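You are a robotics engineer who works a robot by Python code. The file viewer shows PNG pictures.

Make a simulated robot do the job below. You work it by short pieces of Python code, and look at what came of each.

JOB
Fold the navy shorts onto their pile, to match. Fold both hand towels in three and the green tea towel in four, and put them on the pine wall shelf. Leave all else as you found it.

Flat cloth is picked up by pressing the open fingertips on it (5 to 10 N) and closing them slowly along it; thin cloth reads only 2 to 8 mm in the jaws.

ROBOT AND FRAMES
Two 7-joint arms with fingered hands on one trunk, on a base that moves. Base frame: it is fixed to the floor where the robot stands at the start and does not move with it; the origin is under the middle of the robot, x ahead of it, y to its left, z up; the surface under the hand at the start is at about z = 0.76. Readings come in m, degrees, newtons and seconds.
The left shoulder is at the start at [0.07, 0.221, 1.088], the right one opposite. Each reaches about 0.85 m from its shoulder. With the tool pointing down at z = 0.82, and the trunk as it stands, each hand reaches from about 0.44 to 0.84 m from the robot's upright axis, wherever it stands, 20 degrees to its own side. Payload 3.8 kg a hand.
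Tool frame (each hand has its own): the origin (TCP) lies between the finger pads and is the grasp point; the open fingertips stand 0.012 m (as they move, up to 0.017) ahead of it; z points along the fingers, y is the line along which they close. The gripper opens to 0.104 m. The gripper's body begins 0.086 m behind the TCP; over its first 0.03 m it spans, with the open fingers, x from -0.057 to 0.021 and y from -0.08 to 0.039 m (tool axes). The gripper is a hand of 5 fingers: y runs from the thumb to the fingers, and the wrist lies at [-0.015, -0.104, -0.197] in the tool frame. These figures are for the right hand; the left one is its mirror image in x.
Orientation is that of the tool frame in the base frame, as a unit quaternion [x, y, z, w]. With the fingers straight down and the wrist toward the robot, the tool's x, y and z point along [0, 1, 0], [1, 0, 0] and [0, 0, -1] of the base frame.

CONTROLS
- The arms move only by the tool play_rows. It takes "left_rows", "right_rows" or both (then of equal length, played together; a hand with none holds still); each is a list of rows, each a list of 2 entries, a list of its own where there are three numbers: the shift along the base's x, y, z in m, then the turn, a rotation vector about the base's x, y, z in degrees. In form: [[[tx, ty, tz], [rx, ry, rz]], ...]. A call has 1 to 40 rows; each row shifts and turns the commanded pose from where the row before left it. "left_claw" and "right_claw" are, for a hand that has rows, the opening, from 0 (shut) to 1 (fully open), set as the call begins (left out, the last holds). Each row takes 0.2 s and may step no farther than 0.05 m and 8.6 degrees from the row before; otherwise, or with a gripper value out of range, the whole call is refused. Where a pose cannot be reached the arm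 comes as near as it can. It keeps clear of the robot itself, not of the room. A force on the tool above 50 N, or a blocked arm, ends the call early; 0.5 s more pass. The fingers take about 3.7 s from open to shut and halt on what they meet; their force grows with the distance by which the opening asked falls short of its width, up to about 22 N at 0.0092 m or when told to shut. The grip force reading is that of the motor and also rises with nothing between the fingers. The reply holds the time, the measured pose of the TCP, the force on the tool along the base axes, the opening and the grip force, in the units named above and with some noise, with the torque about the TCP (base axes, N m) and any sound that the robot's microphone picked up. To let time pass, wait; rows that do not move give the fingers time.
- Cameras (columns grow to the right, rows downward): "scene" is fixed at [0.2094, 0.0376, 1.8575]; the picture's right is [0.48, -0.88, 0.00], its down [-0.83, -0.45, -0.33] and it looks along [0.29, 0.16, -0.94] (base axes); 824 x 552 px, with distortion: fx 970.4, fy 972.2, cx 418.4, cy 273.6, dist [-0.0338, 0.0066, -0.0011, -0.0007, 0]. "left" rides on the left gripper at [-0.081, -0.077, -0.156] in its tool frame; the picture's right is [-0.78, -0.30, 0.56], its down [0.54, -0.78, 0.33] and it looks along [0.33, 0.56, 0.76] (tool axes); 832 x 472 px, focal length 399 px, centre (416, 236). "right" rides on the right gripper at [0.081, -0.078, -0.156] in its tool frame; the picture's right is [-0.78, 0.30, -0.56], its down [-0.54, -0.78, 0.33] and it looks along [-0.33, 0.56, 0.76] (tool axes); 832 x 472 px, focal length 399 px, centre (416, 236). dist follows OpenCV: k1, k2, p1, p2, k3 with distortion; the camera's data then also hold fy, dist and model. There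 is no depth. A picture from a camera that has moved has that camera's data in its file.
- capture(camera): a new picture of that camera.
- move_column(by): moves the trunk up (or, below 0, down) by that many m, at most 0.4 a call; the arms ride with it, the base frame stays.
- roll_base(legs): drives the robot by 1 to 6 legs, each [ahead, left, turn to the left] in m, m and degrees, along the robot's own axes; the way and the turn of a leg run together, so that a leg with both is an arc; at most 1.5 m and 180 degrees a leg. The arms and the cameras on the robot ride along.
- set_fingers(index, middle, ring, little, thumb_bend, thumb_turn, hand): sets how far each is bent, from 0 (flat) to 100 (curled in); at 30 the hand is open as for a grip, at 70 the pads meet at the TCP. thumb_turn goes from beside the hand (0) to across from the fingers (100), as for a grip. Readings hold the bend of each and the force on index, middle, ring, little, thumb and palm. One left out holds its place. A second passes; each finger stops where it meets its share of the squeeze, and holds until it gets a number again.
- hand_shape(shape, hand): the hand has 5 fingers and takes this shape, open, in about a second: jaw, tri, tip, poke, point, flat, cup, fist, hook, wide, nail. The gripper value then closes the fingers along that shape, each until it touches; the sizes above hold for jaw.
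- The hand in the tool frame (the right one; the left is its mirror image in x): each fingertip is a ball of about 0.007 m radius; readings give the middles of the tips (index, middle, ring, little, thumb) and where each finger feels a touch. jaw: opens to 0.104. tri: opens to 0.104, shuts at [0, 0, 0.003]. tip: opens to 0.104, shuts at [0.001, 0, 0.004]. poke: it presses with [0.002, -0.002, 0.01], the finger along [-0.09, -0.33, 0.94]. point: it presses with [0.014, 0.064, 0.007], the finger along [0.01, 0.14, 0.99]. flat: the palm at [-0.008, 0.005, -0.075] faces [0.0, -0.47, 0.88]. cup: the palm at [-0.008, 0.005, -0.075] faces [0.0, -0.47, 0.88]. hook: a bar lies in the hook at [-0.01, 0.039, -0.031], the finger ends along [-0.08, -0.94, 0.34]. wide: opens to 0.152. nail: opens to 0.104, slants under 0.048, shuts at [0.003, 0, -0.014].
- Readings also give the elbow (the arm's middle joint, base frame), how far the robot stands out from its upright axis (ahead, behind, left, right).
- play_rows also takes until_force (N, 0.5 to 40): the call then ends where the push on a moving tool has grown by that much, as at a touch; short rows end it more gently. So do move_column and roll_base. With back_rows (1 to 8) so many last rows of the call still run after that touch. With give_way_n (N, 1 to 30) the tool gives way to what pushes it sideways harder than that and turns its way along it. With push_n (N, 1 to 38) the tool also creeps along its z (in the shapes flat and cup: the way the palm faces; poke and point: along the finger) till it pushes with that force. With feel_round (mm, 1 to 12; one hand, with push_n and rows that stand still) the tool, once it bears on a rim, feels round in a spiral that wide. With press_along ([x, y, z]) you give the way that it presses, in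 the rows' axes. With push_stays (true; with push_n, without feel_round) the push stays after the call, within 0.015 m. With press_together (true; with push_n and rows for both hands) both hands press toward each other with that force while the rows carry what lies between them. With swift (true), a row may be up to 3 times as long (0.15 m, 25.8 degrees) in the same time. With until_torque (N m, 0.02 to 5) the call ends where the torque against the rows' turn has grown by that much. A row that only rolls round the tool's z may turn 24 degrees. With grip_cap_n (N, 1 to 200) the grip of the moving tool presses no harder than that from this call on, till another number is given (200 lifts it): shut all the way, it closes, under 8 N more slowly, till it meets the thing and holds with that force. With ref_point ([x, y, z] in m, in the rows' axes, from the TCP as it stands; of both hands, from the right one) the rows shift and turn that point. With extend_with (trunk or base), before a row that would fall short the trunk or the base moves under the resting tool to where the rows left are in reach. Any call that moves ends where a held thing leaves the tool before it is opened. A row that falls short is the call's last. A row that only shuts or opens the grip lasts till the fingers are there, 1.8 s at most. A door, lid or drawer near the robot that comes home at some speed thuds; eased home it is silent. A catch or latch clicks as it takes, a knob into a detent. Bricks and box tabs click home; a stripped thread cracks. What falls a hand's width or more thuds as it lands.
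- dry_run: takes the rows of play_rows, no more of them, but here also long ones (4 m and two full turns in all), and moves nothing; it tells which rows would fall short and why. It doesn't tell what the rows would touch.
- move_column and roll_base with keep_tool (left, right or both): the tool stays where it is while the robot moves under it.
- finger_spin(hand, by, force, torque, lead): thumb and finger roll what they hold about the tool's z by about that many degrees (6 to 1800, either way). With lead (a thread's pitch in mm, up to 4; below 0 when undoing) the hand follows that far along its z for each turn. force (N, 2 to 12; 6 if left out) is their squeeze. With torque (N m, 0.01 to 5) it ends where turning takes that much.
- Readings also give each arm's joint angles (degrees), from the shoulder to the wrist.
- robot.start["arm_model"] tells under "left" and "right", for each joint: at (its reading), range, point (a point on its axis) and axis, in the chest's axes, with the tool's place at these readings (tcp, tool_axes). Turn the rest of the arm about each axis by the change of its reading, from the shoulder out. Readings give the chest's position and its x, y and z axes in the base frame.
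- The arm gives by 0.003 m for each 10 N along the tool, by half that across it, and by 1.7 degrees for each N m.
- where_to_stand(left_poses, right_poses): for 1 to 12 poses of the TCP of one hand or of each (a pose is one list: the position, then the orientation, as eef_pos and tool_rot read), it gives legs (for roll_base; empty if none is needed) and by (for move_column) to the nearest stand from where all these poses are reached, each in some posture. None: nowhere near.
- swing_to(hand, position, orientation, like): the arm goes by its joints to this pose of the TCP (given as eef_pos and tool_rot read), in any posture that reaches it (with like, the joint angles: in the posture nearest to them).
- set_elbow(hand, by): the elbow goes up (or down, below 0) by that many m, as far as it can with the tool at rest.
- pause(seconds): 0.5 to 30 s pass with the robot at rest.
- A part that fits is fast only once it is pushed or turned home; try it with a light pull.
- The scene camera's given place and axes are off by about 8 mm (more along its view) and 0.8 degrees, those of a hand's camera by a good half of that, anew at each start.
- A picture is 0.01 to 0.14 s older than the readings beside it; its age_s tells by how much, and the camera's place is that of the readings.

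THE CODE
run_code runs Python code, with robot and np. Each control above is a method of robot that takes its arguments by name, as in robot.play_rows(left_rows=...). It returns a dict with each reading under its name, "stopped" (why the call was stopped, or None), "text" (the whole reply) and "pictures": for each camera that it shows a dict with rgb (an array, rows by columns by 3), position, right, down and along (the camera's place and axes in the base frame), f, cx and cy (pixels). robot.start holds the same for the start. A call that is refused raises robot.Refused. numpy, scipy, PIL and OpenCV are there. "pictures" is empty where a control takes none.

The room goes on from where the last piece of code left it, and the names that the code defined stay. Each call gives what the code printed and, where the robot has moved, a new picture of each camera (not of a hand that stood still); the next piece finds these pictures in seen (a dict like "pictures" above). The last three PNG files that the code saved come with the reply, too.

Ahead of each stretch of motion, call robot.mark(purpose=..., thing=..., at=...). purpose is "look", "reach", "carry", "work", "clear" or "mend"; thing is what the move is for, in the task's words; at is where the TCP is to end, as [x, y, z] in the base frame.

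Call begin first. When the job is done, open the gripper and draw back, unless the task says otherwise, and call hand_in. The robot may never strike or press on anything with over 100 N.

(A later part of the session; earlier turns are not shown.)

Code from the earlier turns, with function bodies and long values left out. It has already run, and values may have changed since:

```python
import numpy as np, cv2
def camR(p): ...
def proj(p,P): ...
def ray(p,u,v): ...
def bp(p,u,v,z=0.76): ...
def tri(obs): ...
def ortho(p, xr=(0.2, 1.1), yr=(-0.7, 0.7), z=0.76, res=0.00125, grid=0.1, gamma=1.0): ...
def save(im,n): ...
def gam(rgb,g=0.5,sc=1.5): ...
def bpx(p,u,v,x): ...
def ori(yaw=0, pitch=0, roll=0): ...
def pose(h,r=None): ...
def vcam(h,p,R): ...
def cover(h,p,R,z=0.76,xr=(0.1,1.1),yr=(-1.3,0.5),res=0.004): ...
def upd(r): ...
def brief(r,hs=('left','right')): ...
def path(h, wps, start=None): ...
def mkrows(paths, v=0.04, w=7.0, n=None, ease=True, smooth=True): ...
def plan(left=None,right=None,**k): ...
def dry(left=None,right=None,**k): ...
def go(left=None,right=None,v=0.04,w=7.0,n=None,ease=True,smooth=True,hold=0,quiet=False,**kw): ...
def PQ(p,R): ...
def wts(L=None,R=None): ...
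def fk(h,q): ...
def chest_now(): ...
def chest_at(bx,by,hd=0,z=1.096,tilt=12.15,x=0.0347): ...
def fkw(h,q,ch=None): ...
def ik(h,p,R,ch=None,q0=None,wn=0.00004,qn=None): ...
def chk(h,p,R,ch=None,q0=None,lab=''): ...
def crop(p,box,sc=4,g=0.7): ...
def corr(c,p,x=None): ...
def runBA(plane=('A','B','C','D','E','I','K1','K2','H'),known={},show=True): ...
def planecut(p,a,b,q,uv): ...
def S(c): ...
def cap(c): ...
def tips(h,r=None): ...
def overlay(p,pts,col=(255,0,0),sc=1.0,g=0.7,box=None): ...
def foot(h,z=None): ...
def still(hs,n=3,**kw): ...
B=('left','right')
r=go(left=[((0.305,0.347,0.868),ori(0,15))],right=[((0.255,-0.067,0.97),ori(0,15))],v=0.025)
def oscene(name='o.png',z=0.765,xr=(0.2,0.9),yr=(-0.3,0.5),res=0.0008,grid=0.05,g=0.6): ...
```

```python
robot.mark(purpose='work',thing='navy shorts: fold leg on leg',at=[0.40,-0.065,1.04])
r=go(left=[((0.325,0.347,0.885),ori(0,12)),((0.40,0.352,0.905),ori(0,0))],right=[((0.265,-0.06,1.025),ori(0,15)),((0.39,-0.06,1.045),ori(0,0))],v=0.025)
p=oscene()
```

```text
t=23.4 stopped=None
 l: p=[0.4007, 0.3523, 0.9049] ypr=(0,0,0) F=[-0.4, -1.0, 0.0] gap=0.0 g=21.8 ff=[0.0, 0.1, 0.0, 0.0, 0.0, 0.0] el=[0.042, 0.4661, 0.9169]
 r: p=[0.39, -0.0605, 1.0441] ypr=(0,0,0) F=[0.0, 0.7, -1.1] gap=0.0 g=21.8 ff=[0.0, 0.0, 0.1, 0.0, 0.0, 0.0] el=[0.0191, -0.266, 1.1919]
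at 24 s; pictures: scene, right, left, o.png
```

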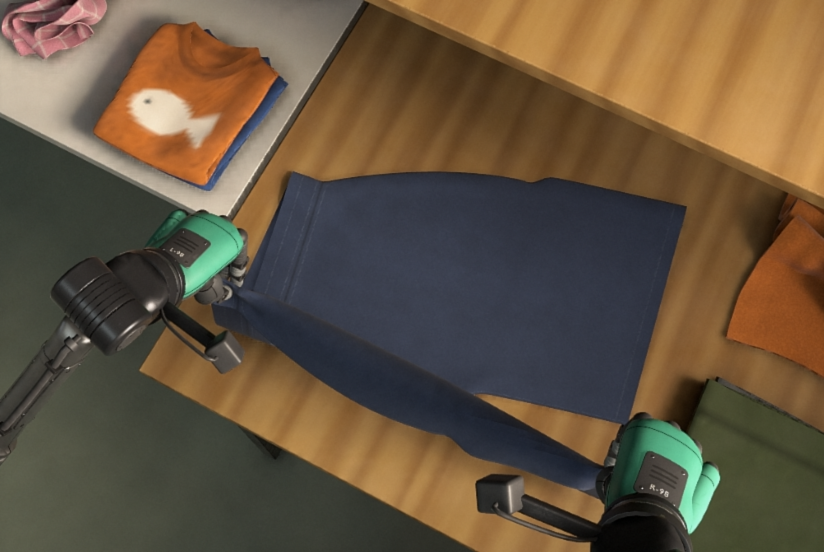

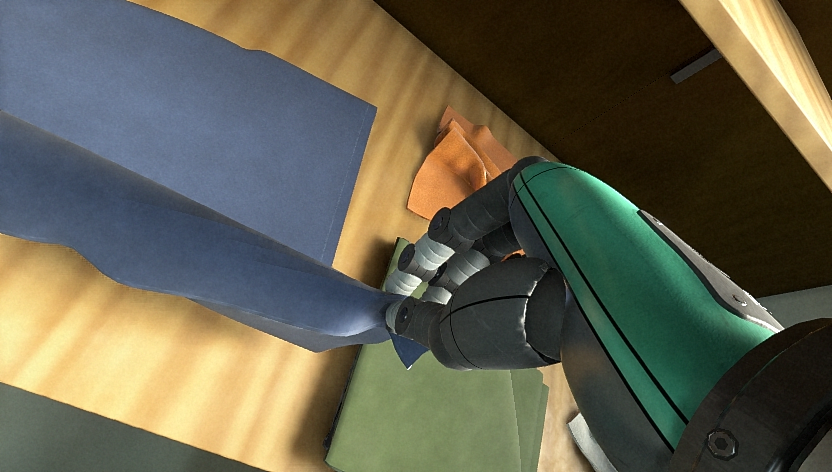

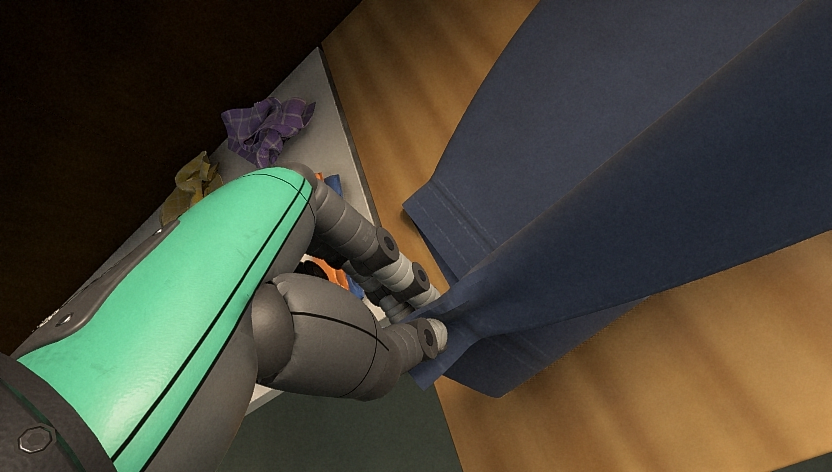

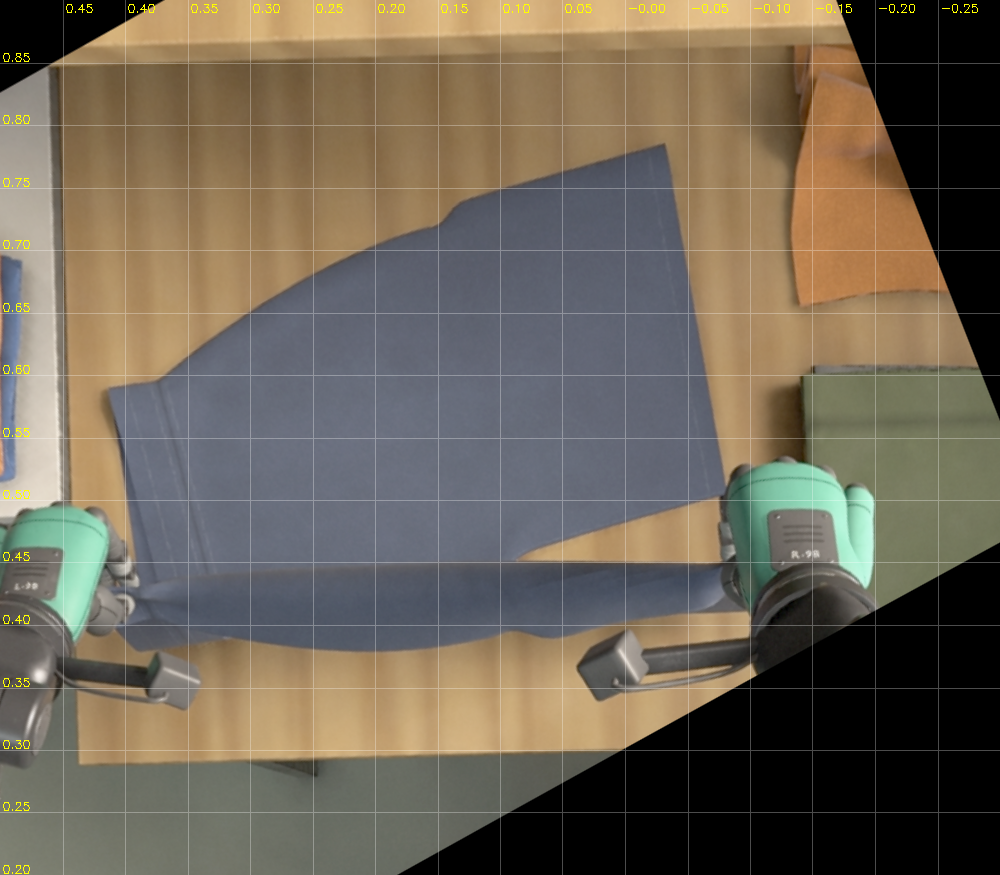

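```python
robot.mark(purpose='work',thing='navy shorts: fold leg on leg',at=[0.72,-0.014,0.79])
r=go(left=[((0.465,0.361,0.885),ori(5,0))],right=[((0.51,-0.043,1.01),ori(5,0))],v=0.03)
r=upd(robot.roll_base(legs=[[0.225,0.02,0]],keep_tool='both')); brief(r); print(r['robot x, y, heading'],r['stands out'])
d=dry(left=[((0.515,0.367,0.84),ori(9,-10)),((0.54,0.369,0.795),ori(9,-25))],right=[((0.63,-0.027,0.92),ori(9,-5)),((0.722,-0.014,0.80),ori(9,-15))])
```

```text
t=26.5 stopped=None
 l: p=[0.4643, 0.361, 0.8852] ypr=(5,-0,0) F=[-0.4, -0.3, -0.4] gap=0.0 g=22.1 ff=[0.0, 0.0, 0.0, 0.0, 0.0, 0.0] el=[0.0701, 0.441, 0.945]
 r: p=[0.5097, -0.0434, 1.0114] ypr=(5,-0,0) F=[-0.1, 0.0, -0.4] gap=0.0 g=21.7 ff=[0.1, 0.0, 0.0, 0.1, 0.0, 0.0] el=[0.0941, -0.16, 1.1612]
t=31.8 stopped=None
 l: p=[0.4631, 0.3604, 0.8853] ypr=(5,0,0) F=[-0.5, -0.3, -0.3] gap=0.0 g=22.0 ff=[0.0, 0.0, 0.1, 0.0, 0.0, 0.0] el=[0.173, 0.522, 0.8589]
 r: p=[0.5077, -0.044, 1.0113] ypr=(5,0,0) F=[0.1, 0.1, -0.5] gap=0.0 g=21.9 ff=[0.0, 0.0, 0.0, 0.0, 0.0, 0.1] el=[0.1781, -0.3041, 1.169]
[-0.025, 0.1682, -0.2] [0.58, 0.39, 0.43, 0.54]
9 rows: right hand would fall short: row 9 (row 9: the arm is stretched; short by 0.011 m and 1.0 degrees; the last pose is in reach with the trunk moved by -0.15 m; with extend_with the robot looks for a place from which the rows are in reach)
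left fingertips at the last pose, as now bent (base frame): [[0.545, 0.364, 0.788], [0.542, 0.379, 0.789], [0.536, 0.396, 0.795], [0.54, 0.412, 0.805], [0.53, 0.366, 0.797]]
right fingertips at the last pose, as now bent (base frame): [[0.729, -0.005, 0.793], [0.729, -0.025, 0.794], [0.727, -0.041, 0.798], [0.735, -0.055, 0.81], [0.717, -0.014, 0.798]]
at 32 s; pictures: scene, right, left
```

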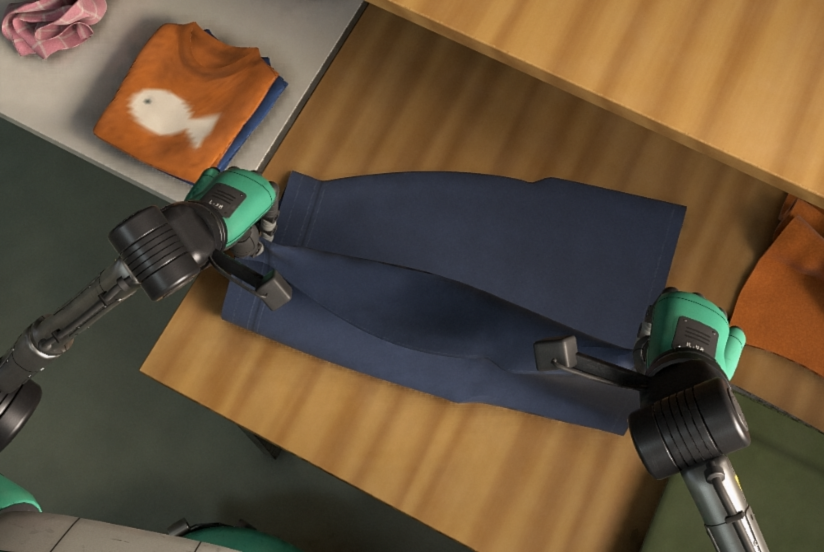

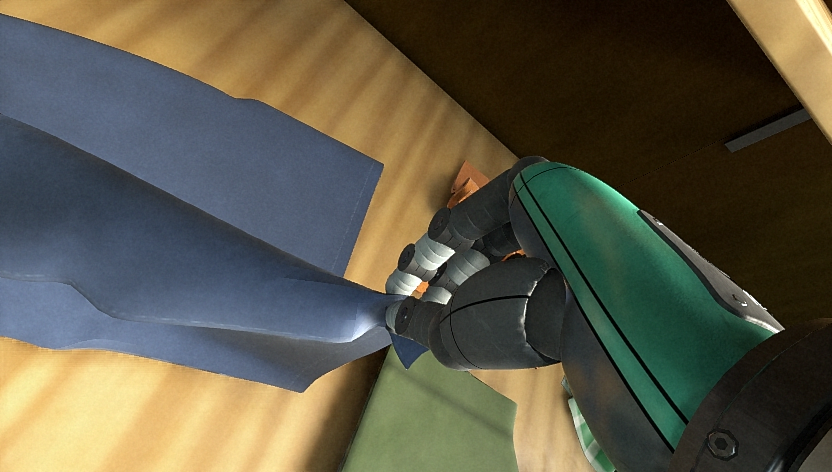

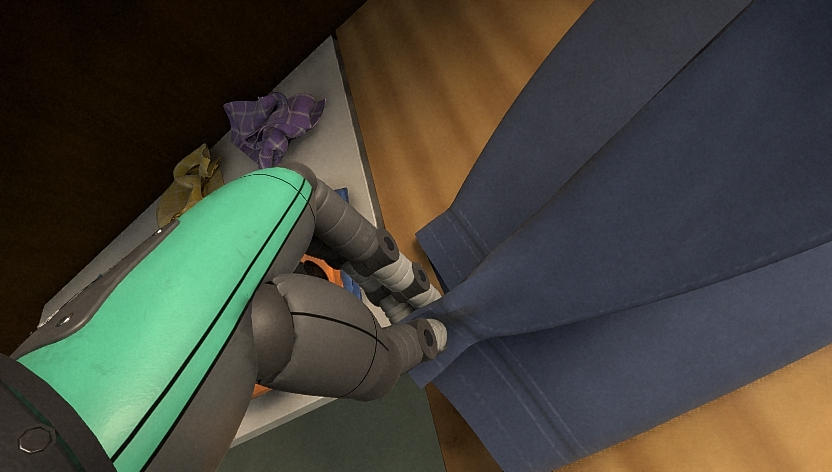

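```python
r=go(left=[((0.515,0.367,0.84),ori(9,-10)),((0.540,0.369,0.795),ori(9,-25))],right=[((0.63,-0.027,0.92),ori(9,-3)),((0.718,-0.014,0.802),ori(9,-7))],v=0.03)
p=oscene()
```

```text
t=35.5 stopped=None
 l: p=[0.5401, 0.3694, 0.7951] ypr=(9,-25,0) F=[-0.9, -0.4, 0.1] gap=0.0 g=22.2 ff=[0.0, 0.0, 0.1, 0.0, 0.0, 0.0] el=[0.24, 0.477, 0.8861]
 r: p=[0.7176, -0.0142, 0.8016] ypr=(9,-7,0) F=[0.0, -0.6, 0.3] gap=0.0 g=21.6 ff=[0.0, 0.0, 0.0, 0.0, 0.1, 0.1] el=[0.3301, -0.1282, 1.073]
at 36 s; pictures: scene, right, left, o.png
```

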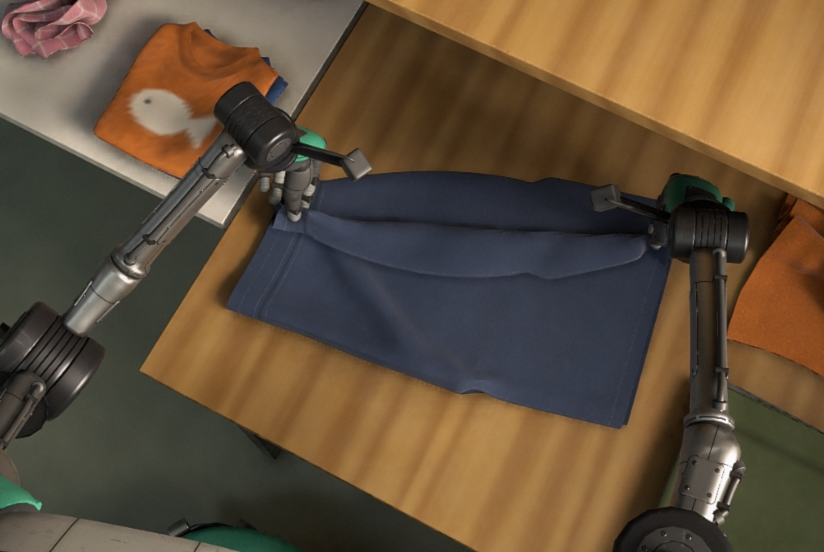

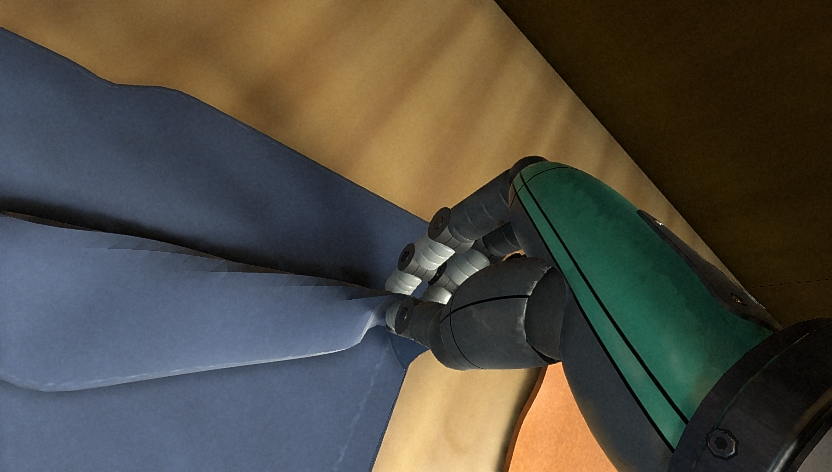

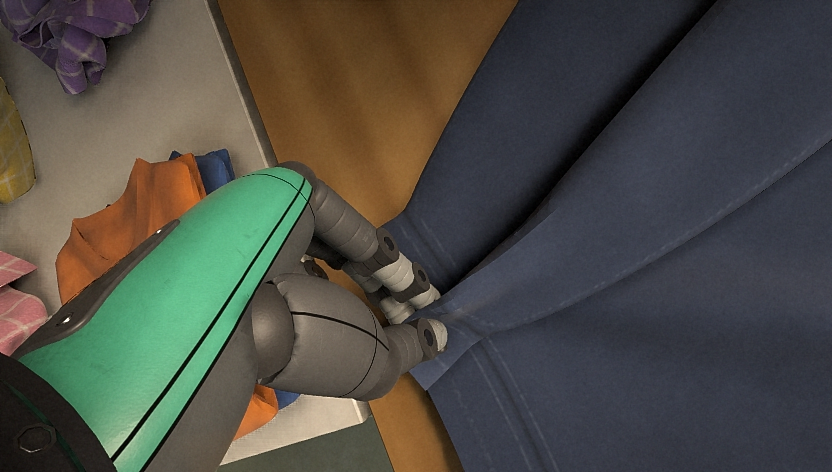

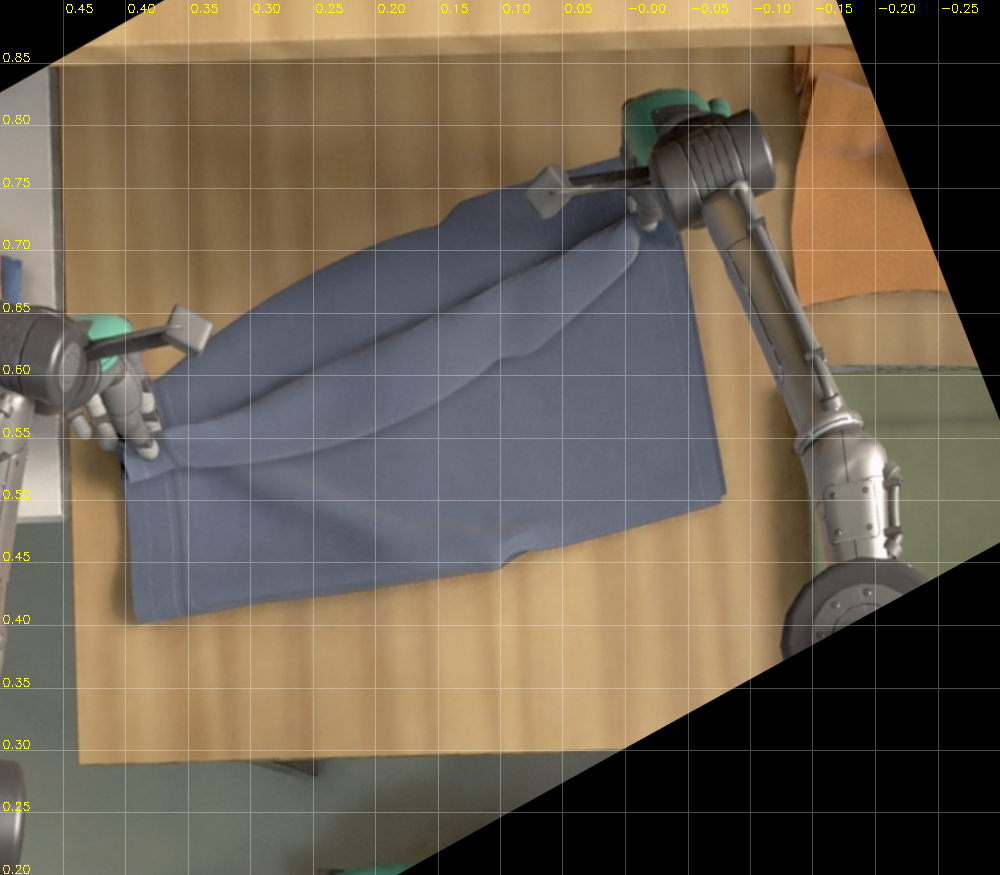

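```python
robot.mark(purpose='clear',thing='navy shorts',at=[0.72,-0.013,0.79])
r=go(left=[((0.542,0.369,0.785),ori(9,-25))],right=[((0.722,-0.013,0.79),ori(9,-5))],n=1,hold=6,left_claw=0.45,right_claw=0.45)
p=oscene()
```

```text
t=38.1 stopped=None
 l: p=[0.5425, 0.3676, 0.7851] ypr=(9,-25,-0) F=[-0.8, 0.3, 0.1] gap=0.0473 g=0.1 ff=[0.0, 0.1, 0.0, 0.1, 0.0, 0.1] el=[0.2388, 0.4749, 0.885]
 r: p=[0.7222, -0.0131, 0.7902] ypr=(9,-5,-0) F=[-0.2, -0.4, 0.4] gap=0.0458 g=0.1 ff=[0.0, 0.0, 0.0, 0.1, 0.1, 0.0] el=[0.329, -0.13, 1.068]
at 38 s; pictures: scene, right, left, o.png
```

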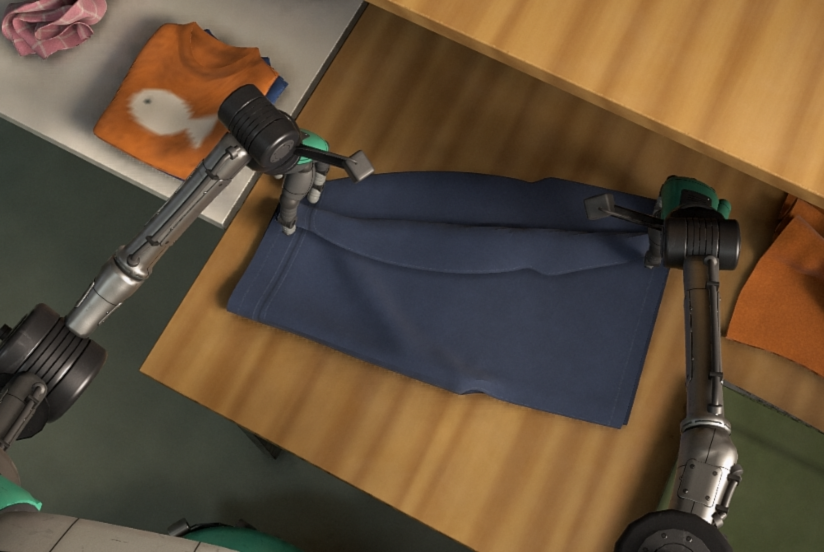

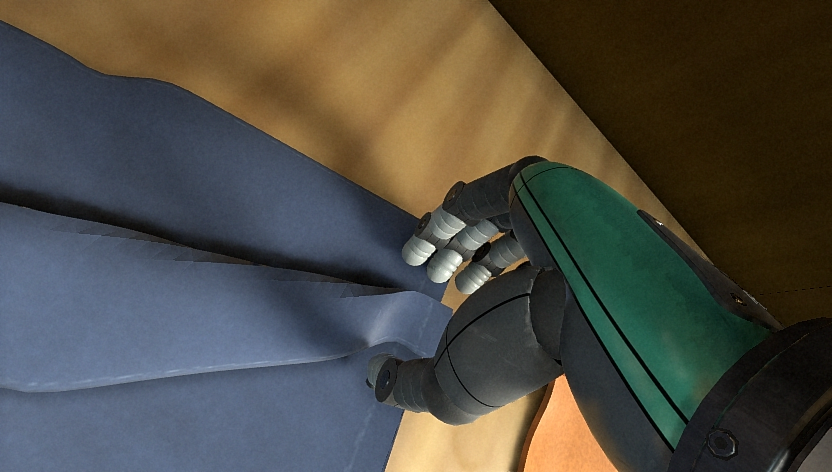

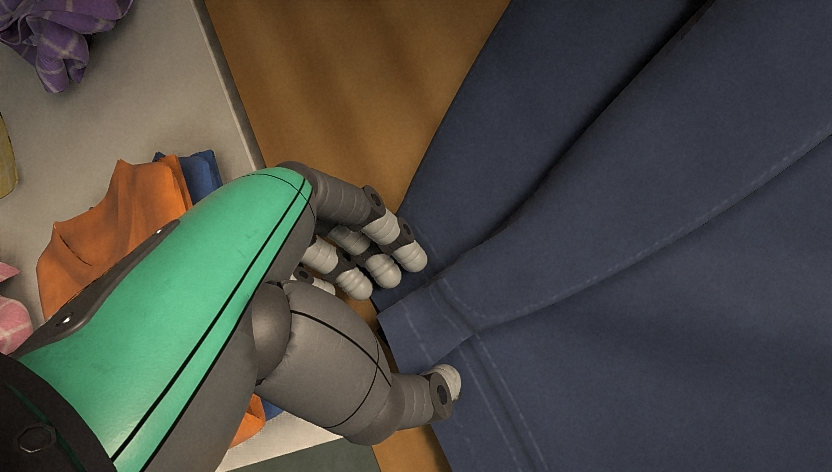

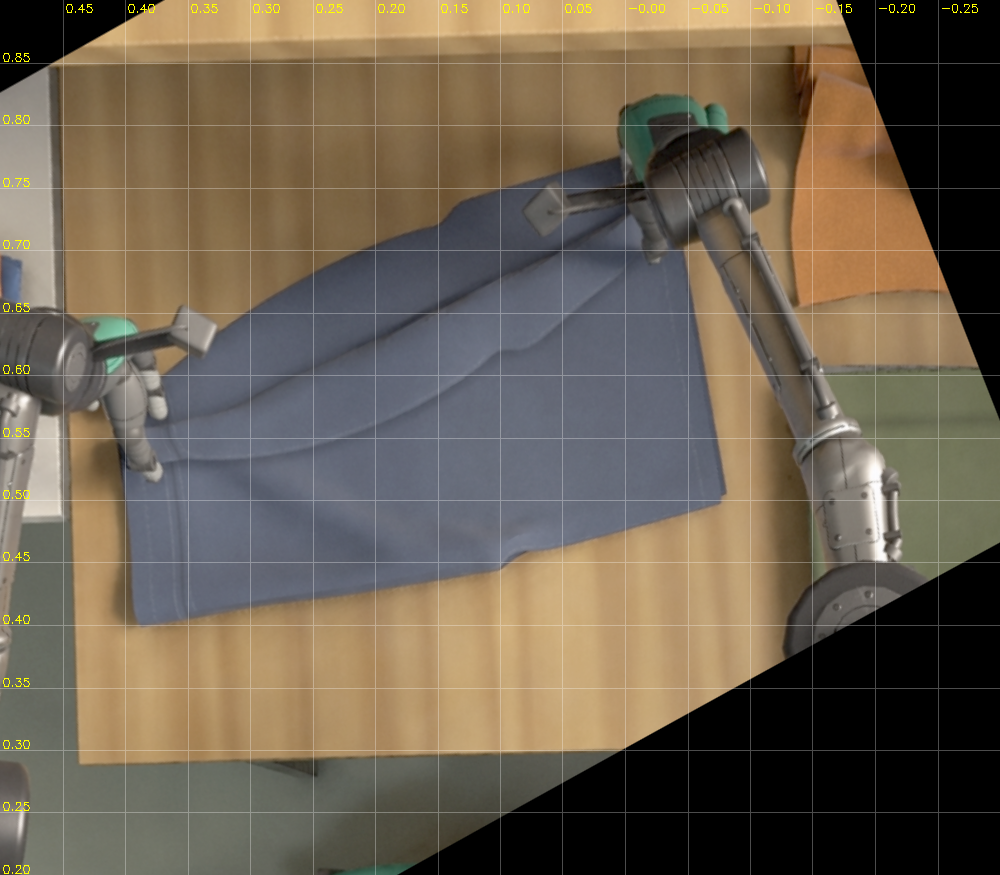

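```python
k=dict(xr=(0.42,0.8),yr=(-0.1,0.45),z=0.773,res=0.0005,grid=0.05,gamma=0.6)
save(ortho(cap('scene'),**k),'a.png');save(ortho(cap('left'),**k),'b.png');save(ortho(cap('right'),**k),'c.png')
```

```text
at 38 s; pictures: a.png, b.png, c.png
```

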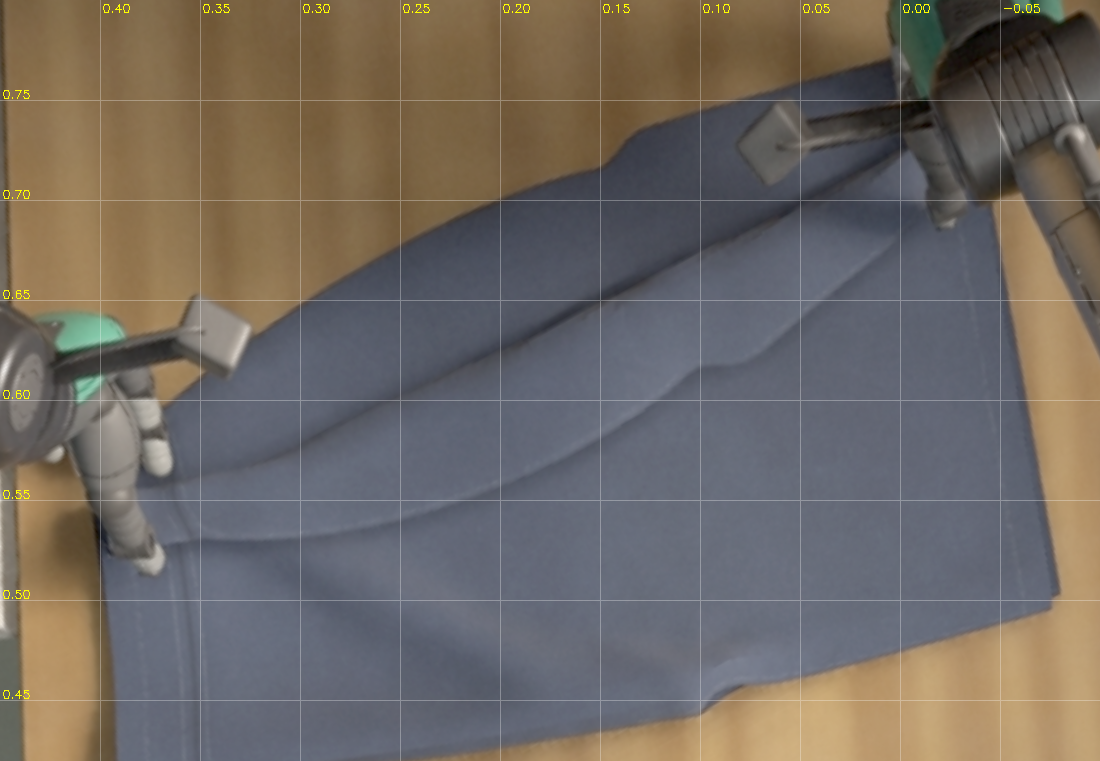

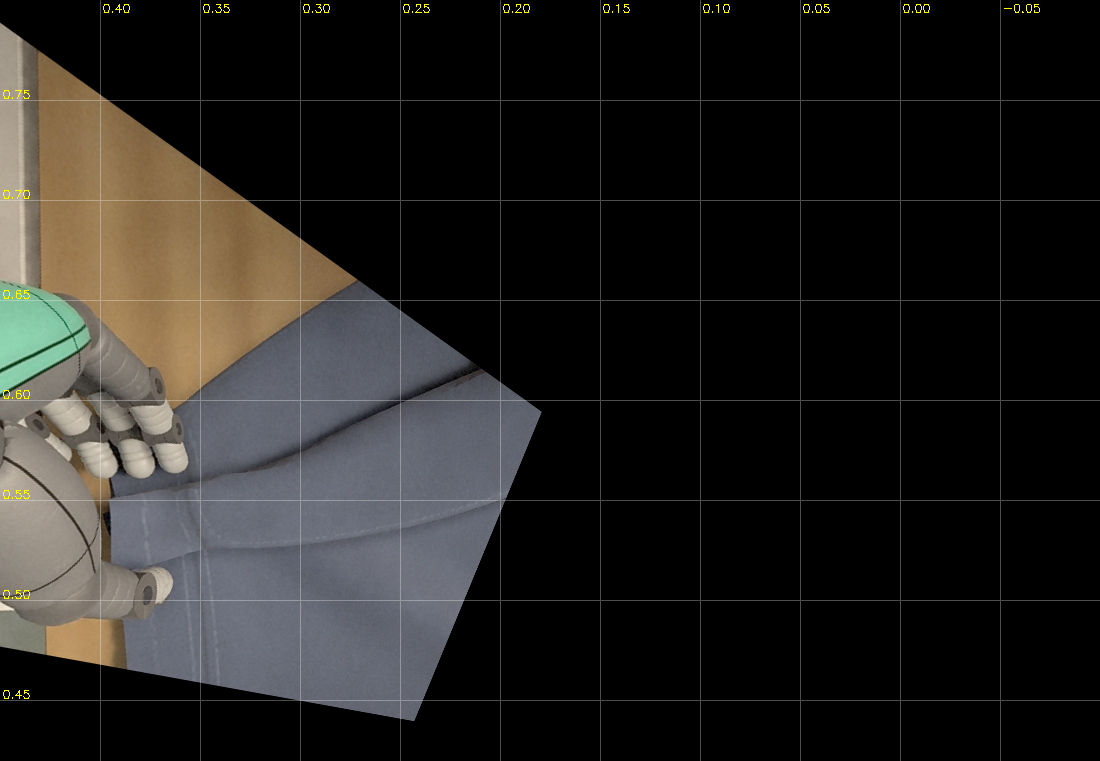

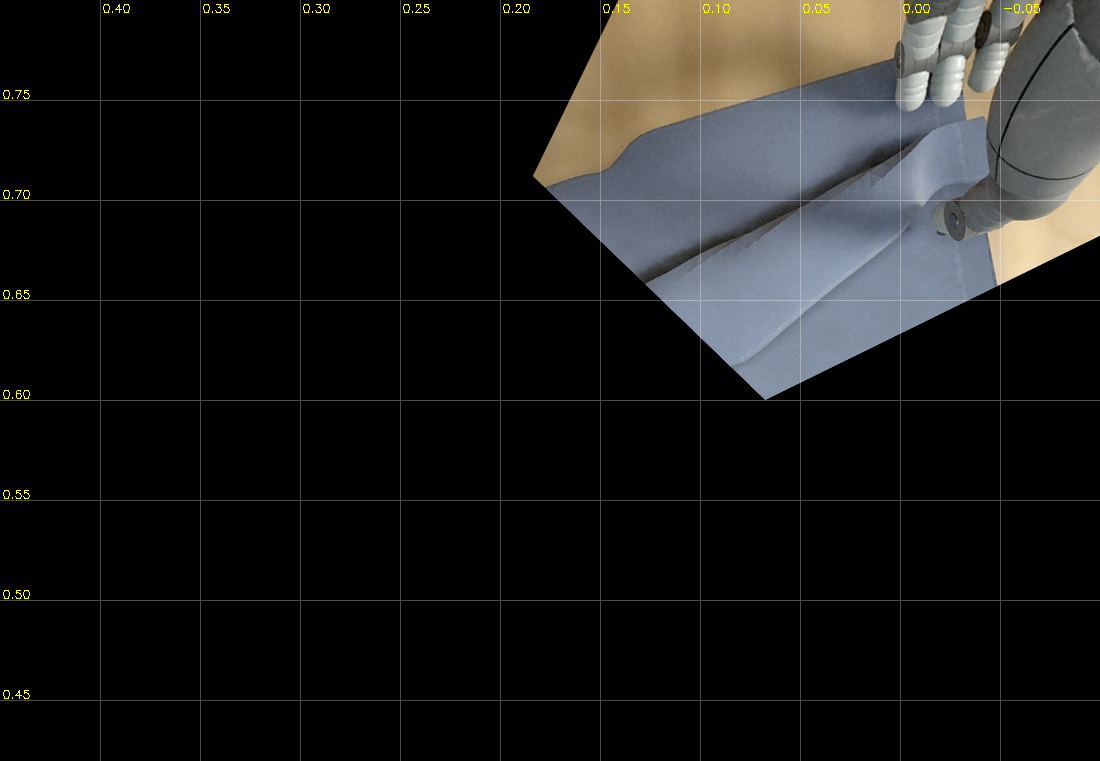

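```python
robot.mark(purpose='mend',thing='navy shorts: turned-back side edge',at=[0.627,0.073,0.785])
r=go(left=[((0.545,0.36,0.815),ori(11,-15)),((0.536,0.285,0.81),ori(18,2)),((0.535,0.28,0.786),ori(18,3))],
     right=[((0.72,-0.008,0.825),ori(12,-3)),((0.63,0.07,0.82),ori(28,2)),((0.627,0.073,0.793),ori(28,3))],left_claw=0.18,right_claw=0.18,v=0.03)
r=still(B,5,push_n=4)
```

```text
t=40.2 stopped=None
 l: p=[0.5349, 0.2803, 0.7865] ypr=(18,3,0) F=[-0.5, 0.0, 0.3] gap=0.0187 g=0.1 ff=[0.1, 0.0, 0.0, 0.1, 0.1, 0.0] el=[0.194, 0.4559, 0.843]
 r: p=[0.6267, 0.0725, 0.7929] ypr=(28,3,0) F=[0.3, -0.2, 0.1] gap=0.0179 g=0.0 ff=[0.1, 0.0, 0.1, 0.0, 0.1, 0.1] el=[0.3007, -0.201, 1.0949]
t=41.5 stopped=None
 l: p=[0.5356, 0.2807, 0.7787] ypr=(18,3,0) F=[-0.1, -0.3, 0.5] gap=0.0187 g=0.1 ff=[0.0, 0.0, 0.0, 0.0, 0.1, 0.1] el=[0.1909, 0.4559, 0.8419]
 r: p=[0.6272, 0.0736, 0.7851] ypr=(28,3,0) F=[0.1, -0.5, 0.3] gap=0.0179 g=0.0 ff=[0.1, 0.1, 0.0, 0.1, 0.0, 0.0] el=[0.3021, -0.1991, 1.0911]
at 42 s; pictures: scene, right, left
```

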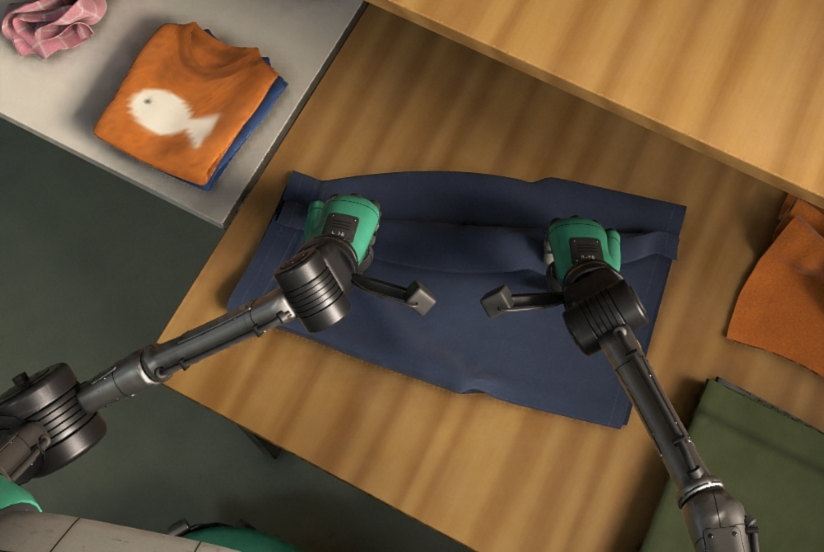

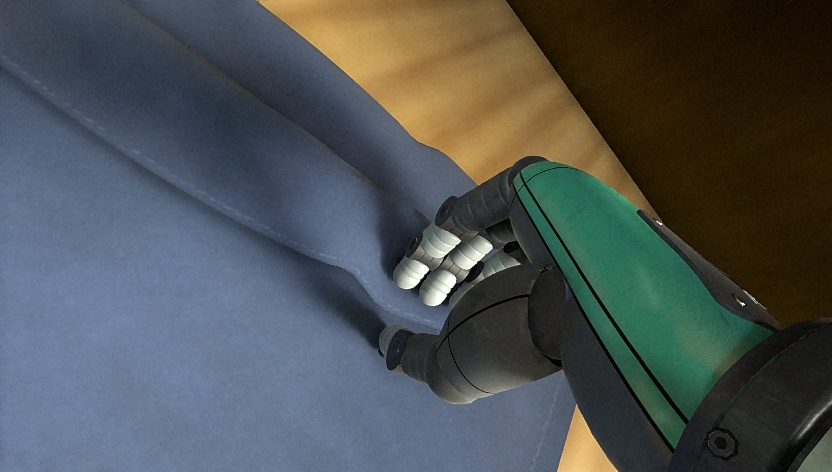

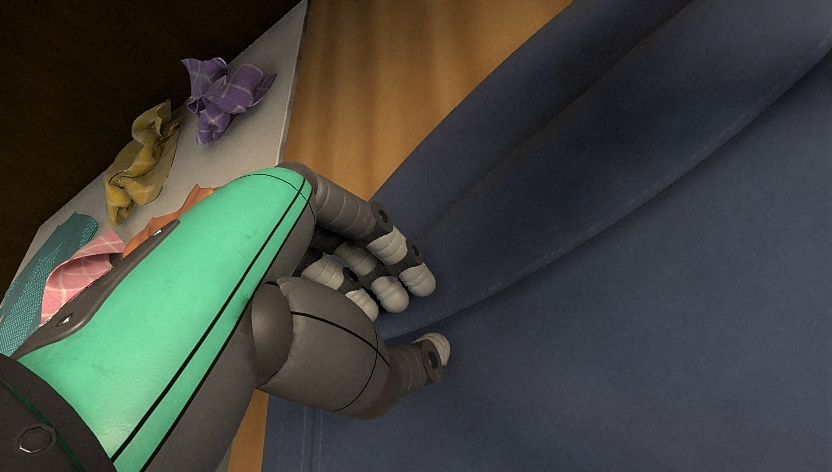

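```python
r=still(B,6,push_n=4)
```

```text
t=43.2 stopped=None
 l: p=[0.5349, 0.2803, 0.7751] ypr=(18,3,-0) F=[0.1, -0.3, 4.0] gap=0.0182 g=0.0 ff=[0.0, 0.0, 0.0, 0.0, 0.0, 0.0] el=[0.1891, 0.4569, 0.841]
 r: p=[0.6273, 0.0734, 0.781] ypr=(28,3,0) F=[0.1, -0.8, 4.0] gap=0.0182 g=0.0 ff=[0.0, 0.0, 0.0, 0.0, 0.0, 0.0] el=[0.3019, -0.1979, 1.0882]
at 43 s; pictures: scene, right, left
```

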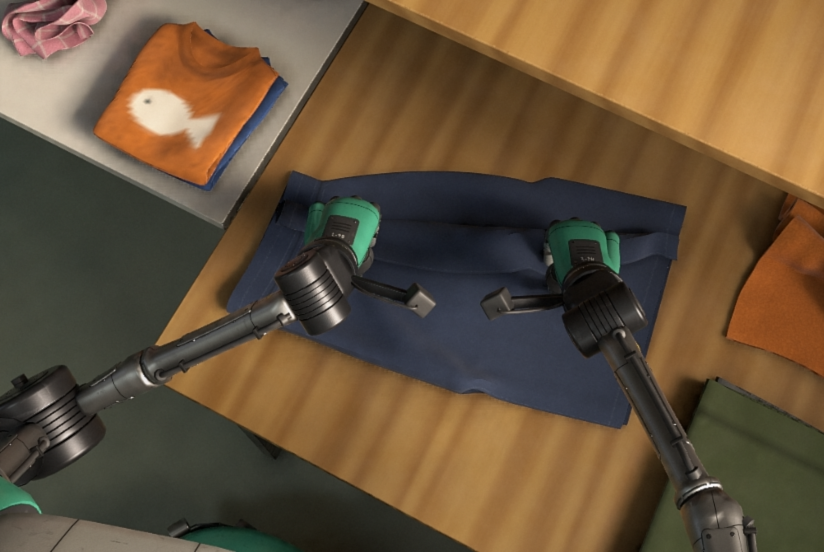

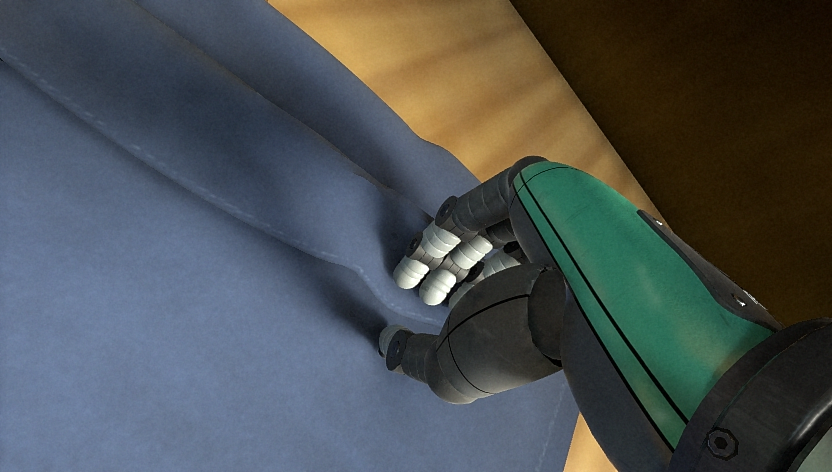

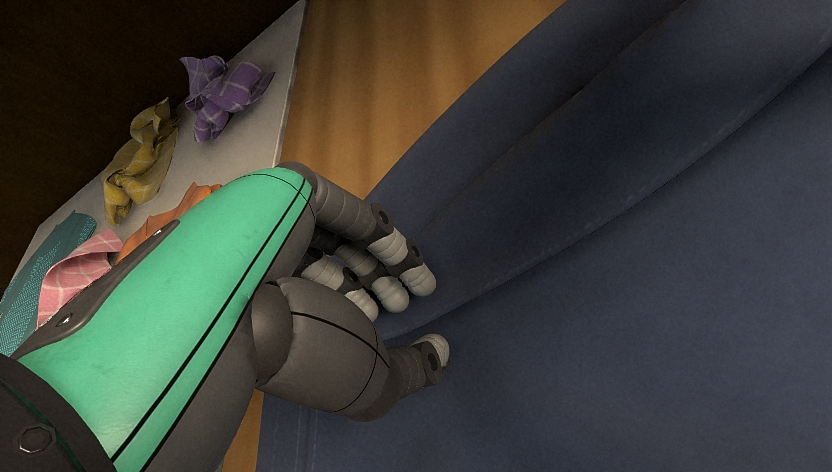

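```python
def spread(hs,g0,g1,dp=0,push=4):
    d=(g1-g0)*0.104/2; n=max(2,int(round(abs(g1-g0)*3.7/0.2))); kw={}
    for h in hs:
        p,R=pose(h); y=R.apply([0,1,0]); y[2]=0; y/=np.linalg.norm(y); x=R.apply([1,0,0])
        kw[h+'_rows']=[[(y*d/n).tolist(),(-x*dp/n).tolist()]]*n; kw[h+'_claw']=g1
    r=upd(robot.play_rows(push_n=push,**kw)); brief(r,hs); return r
robot.mark(purpose='mend',thing='navy shorts: smooth the side edge out',at=[0.665,0.093,0.78])
r=spread(B,0.18,0.6,dp=-1.5)
```

```text
t=45.3 stopped=None
 l: p=[0.5561, 0.2873, 0.7736] ypr=(18,2,-0) F=[-0.3, -0.5, 2.5] gap=0.0304 g=0.7 ff=[0.1, 0.0, 0.0, 0.0, 0.0, 0.1] el=[0.2019, 0.452, 0.847]
 r: p=[0.6469, 0.084, 0.7802] ypr=(28,2,0) F=[-0.5, 0.0, 5.2] gap=0.0291 g=1.5 ff=[0.1, 0.1, 0.0, 0.0, 0.0, 0.1] el=[0.3142, -0.1761, 1.082]
at 45 s; pictures: scene, right, left
```

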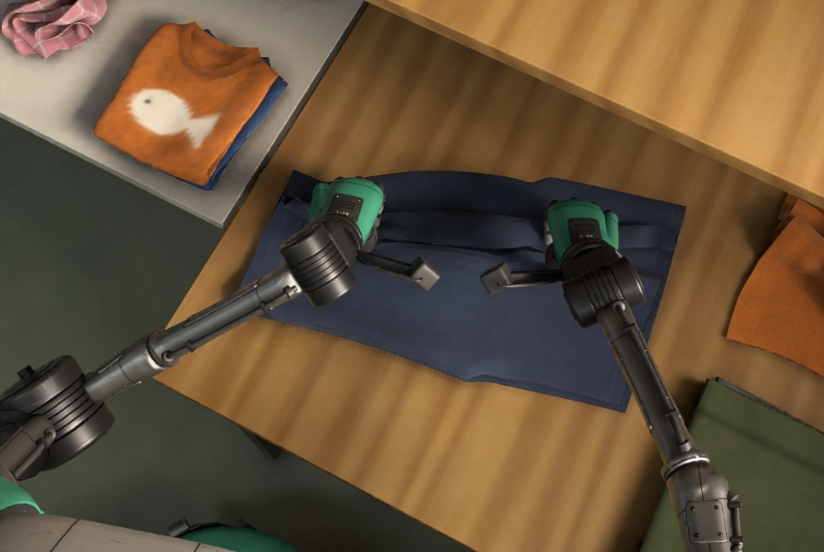

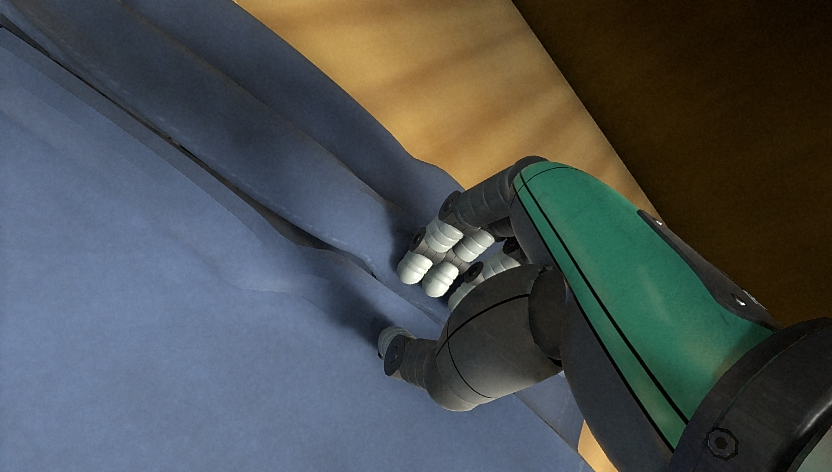

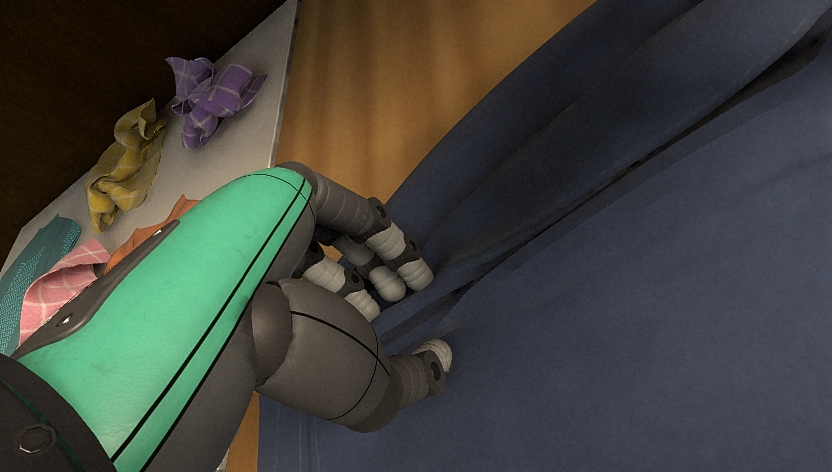

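```python
r=still(B,10,push_n=4,left_claw=0.62,right_claw=0.62)
print(r['text'][:1200])
```

```text
t=48.3 stopped=None
 l: p=[0.5558, 0.2864, 0.7733] ypr=(18,1,-0) F=[-1.1, -0.5, 4.2] gap=0.0543 g=0.8 ff=[0.1, 0.1, 0.1, 0.1, 0.0, 0.1] el=[0.2019, 0.452, 0.847]
 r: p=[0.647, 0.0844, 0.7807] ypr=(28,2,0) F=[1.1, 0.3, 3.7] gap=0.0426 g=0.5 ff=[0.0, 0.0, 0.0, 0.1, 0.0, 0.0] el=[0.3142, -0.1761, 1.082]
clock: 48.3
left_eef_pos: [0.5558, 0.2864, 0.7733]
left_tool_rot: [0.587, 0.809, 0.008, 0.009]
left_wrist_force: [-1.1, -0.5, 4.2]
left_mean force: [-0.35, -0.03, 3.94]
left_wrist_torque: [-0.05, 0.13, 0.01]
left_finger_gap: 0.0543
left_gripper_force: 0.8
left_shape: jaw
left_bend: [50.0, 49.0, 54.0, 54.0, 49.0, 100.0]
left_finger forces: [0.1, 0.1, 0.1, 0.1, 0.0, 0.1]
left_fingertips: [[-0.0057, 0.0338, 0.0044], [0.0116, 0.0335, 0.0041], [0.0268, 0.0284, 0.0], [0.0422, 0.0306, -0.0123], [0.0001, -0.0382, 0.003]]
left_joint angles: [39.6, 15.8, -33.0, 102.7, -1.2, -92.4, 49.7]
left_elbow: [0.2019, 0.452, 0.847]
right_eef_pos: [0.647, 0.0844, 0.7807]
right_tool_rot: [0.515, 0.857, 0.016, 0.007]
right_wrist_force: [1.1, 0.3, 3.7]
right_mean force: [0.22, 0.06, 4.12]
right_wrist_torque: [0.07, -0.09, 0.02]
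right_finger_gap: 0.0426
right_gripper_force: 0.5
right_shape: jaw
right_bend: [53.0, 53.0, 58.0, 58.0, 53.0, 100.0]
right_finger forces: [0.0, 0.0, 0.0, 0.1, 0.0, 0.0]
right_fingertips: [[0.0068, 0.0289, 0.0041], [-0.0113, 0.0287, 0.0036], [-0.0267, 0.0231, -0.0002], [-0.0428, 0.0256, -0.0126], [-0.0003, -0.0279, 0.0034]]
right_joint angles: [102.9, 29.7, -111.2, 75.2, 78.4, -33.6,
at 48 s; pictures: scene, right, left
```

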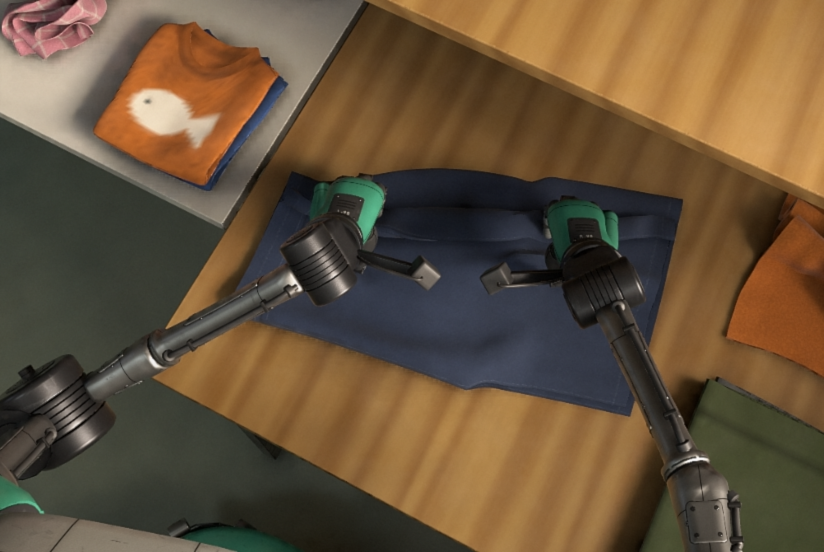

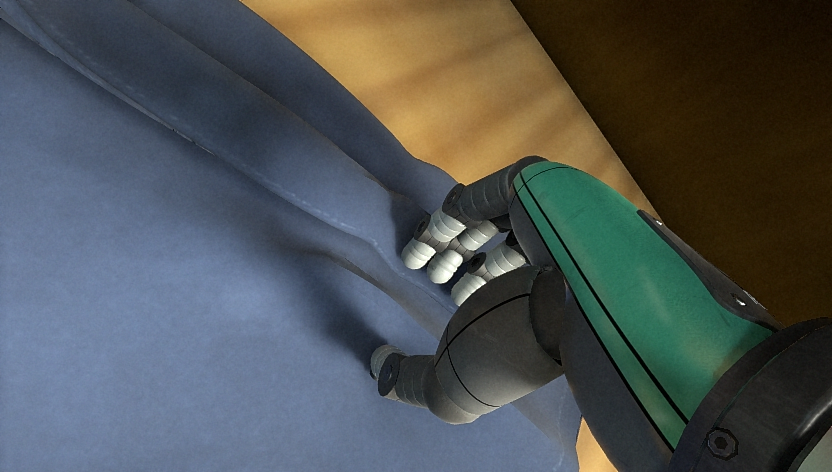

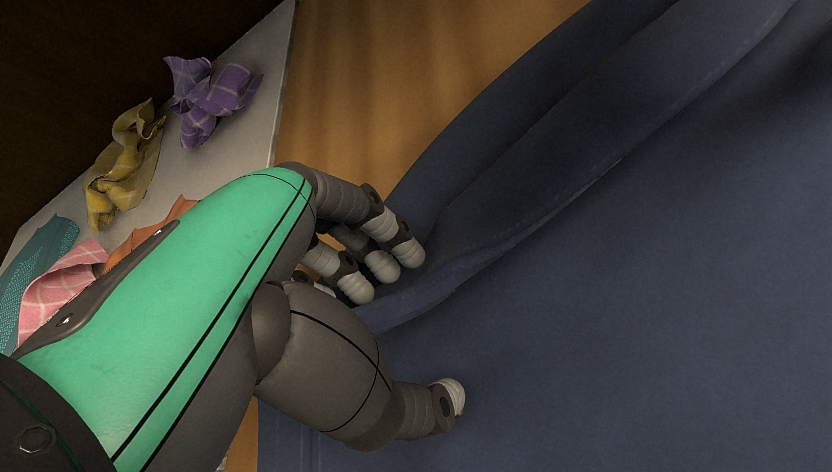

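```python
def creep(d,n,push=4,**kw):
    for h,dd in d.items():
        p,R=pose(h); y=R.apply([0,1,0]); y[2]=0; y/=np.linalg.norm(y)
        kw[h+'_rows']=[[(y*dd/n).tolist(),[0,0,0]]]*n
    r=upd(robot.play_rows(push_n=push,**kw)); brief(r,list(d)); return r
r=creep({'left':0.011,'right':0.005},15,push=3.5,left_claw=1,right_claw=1)
```

```text
t=56.6 stopped=None
 l: p=[0.566, 0.2896, 0.7725] ypr=(18,2,-0) F=[-1.1, -0.7, 1.0] gap=0.0941 g=0.0 ff=[0.0, 0.0, 0.1, 0.1, 0.1, 0.1] el=[0.2072, 0.45, 0.85]
 r: p=[0.6507, 0.0865, 0.7798] ypr=(28,2,0) F=[-1.7, -1.1, 3.3] gap=0.0913 g=0.1 ff=[0.1, 0.1, 0.1, 0.0, 0.1, 0.0] el=[0.316, -0.1711, 1.08]
at 57 s; pictures: scene, right, left
```

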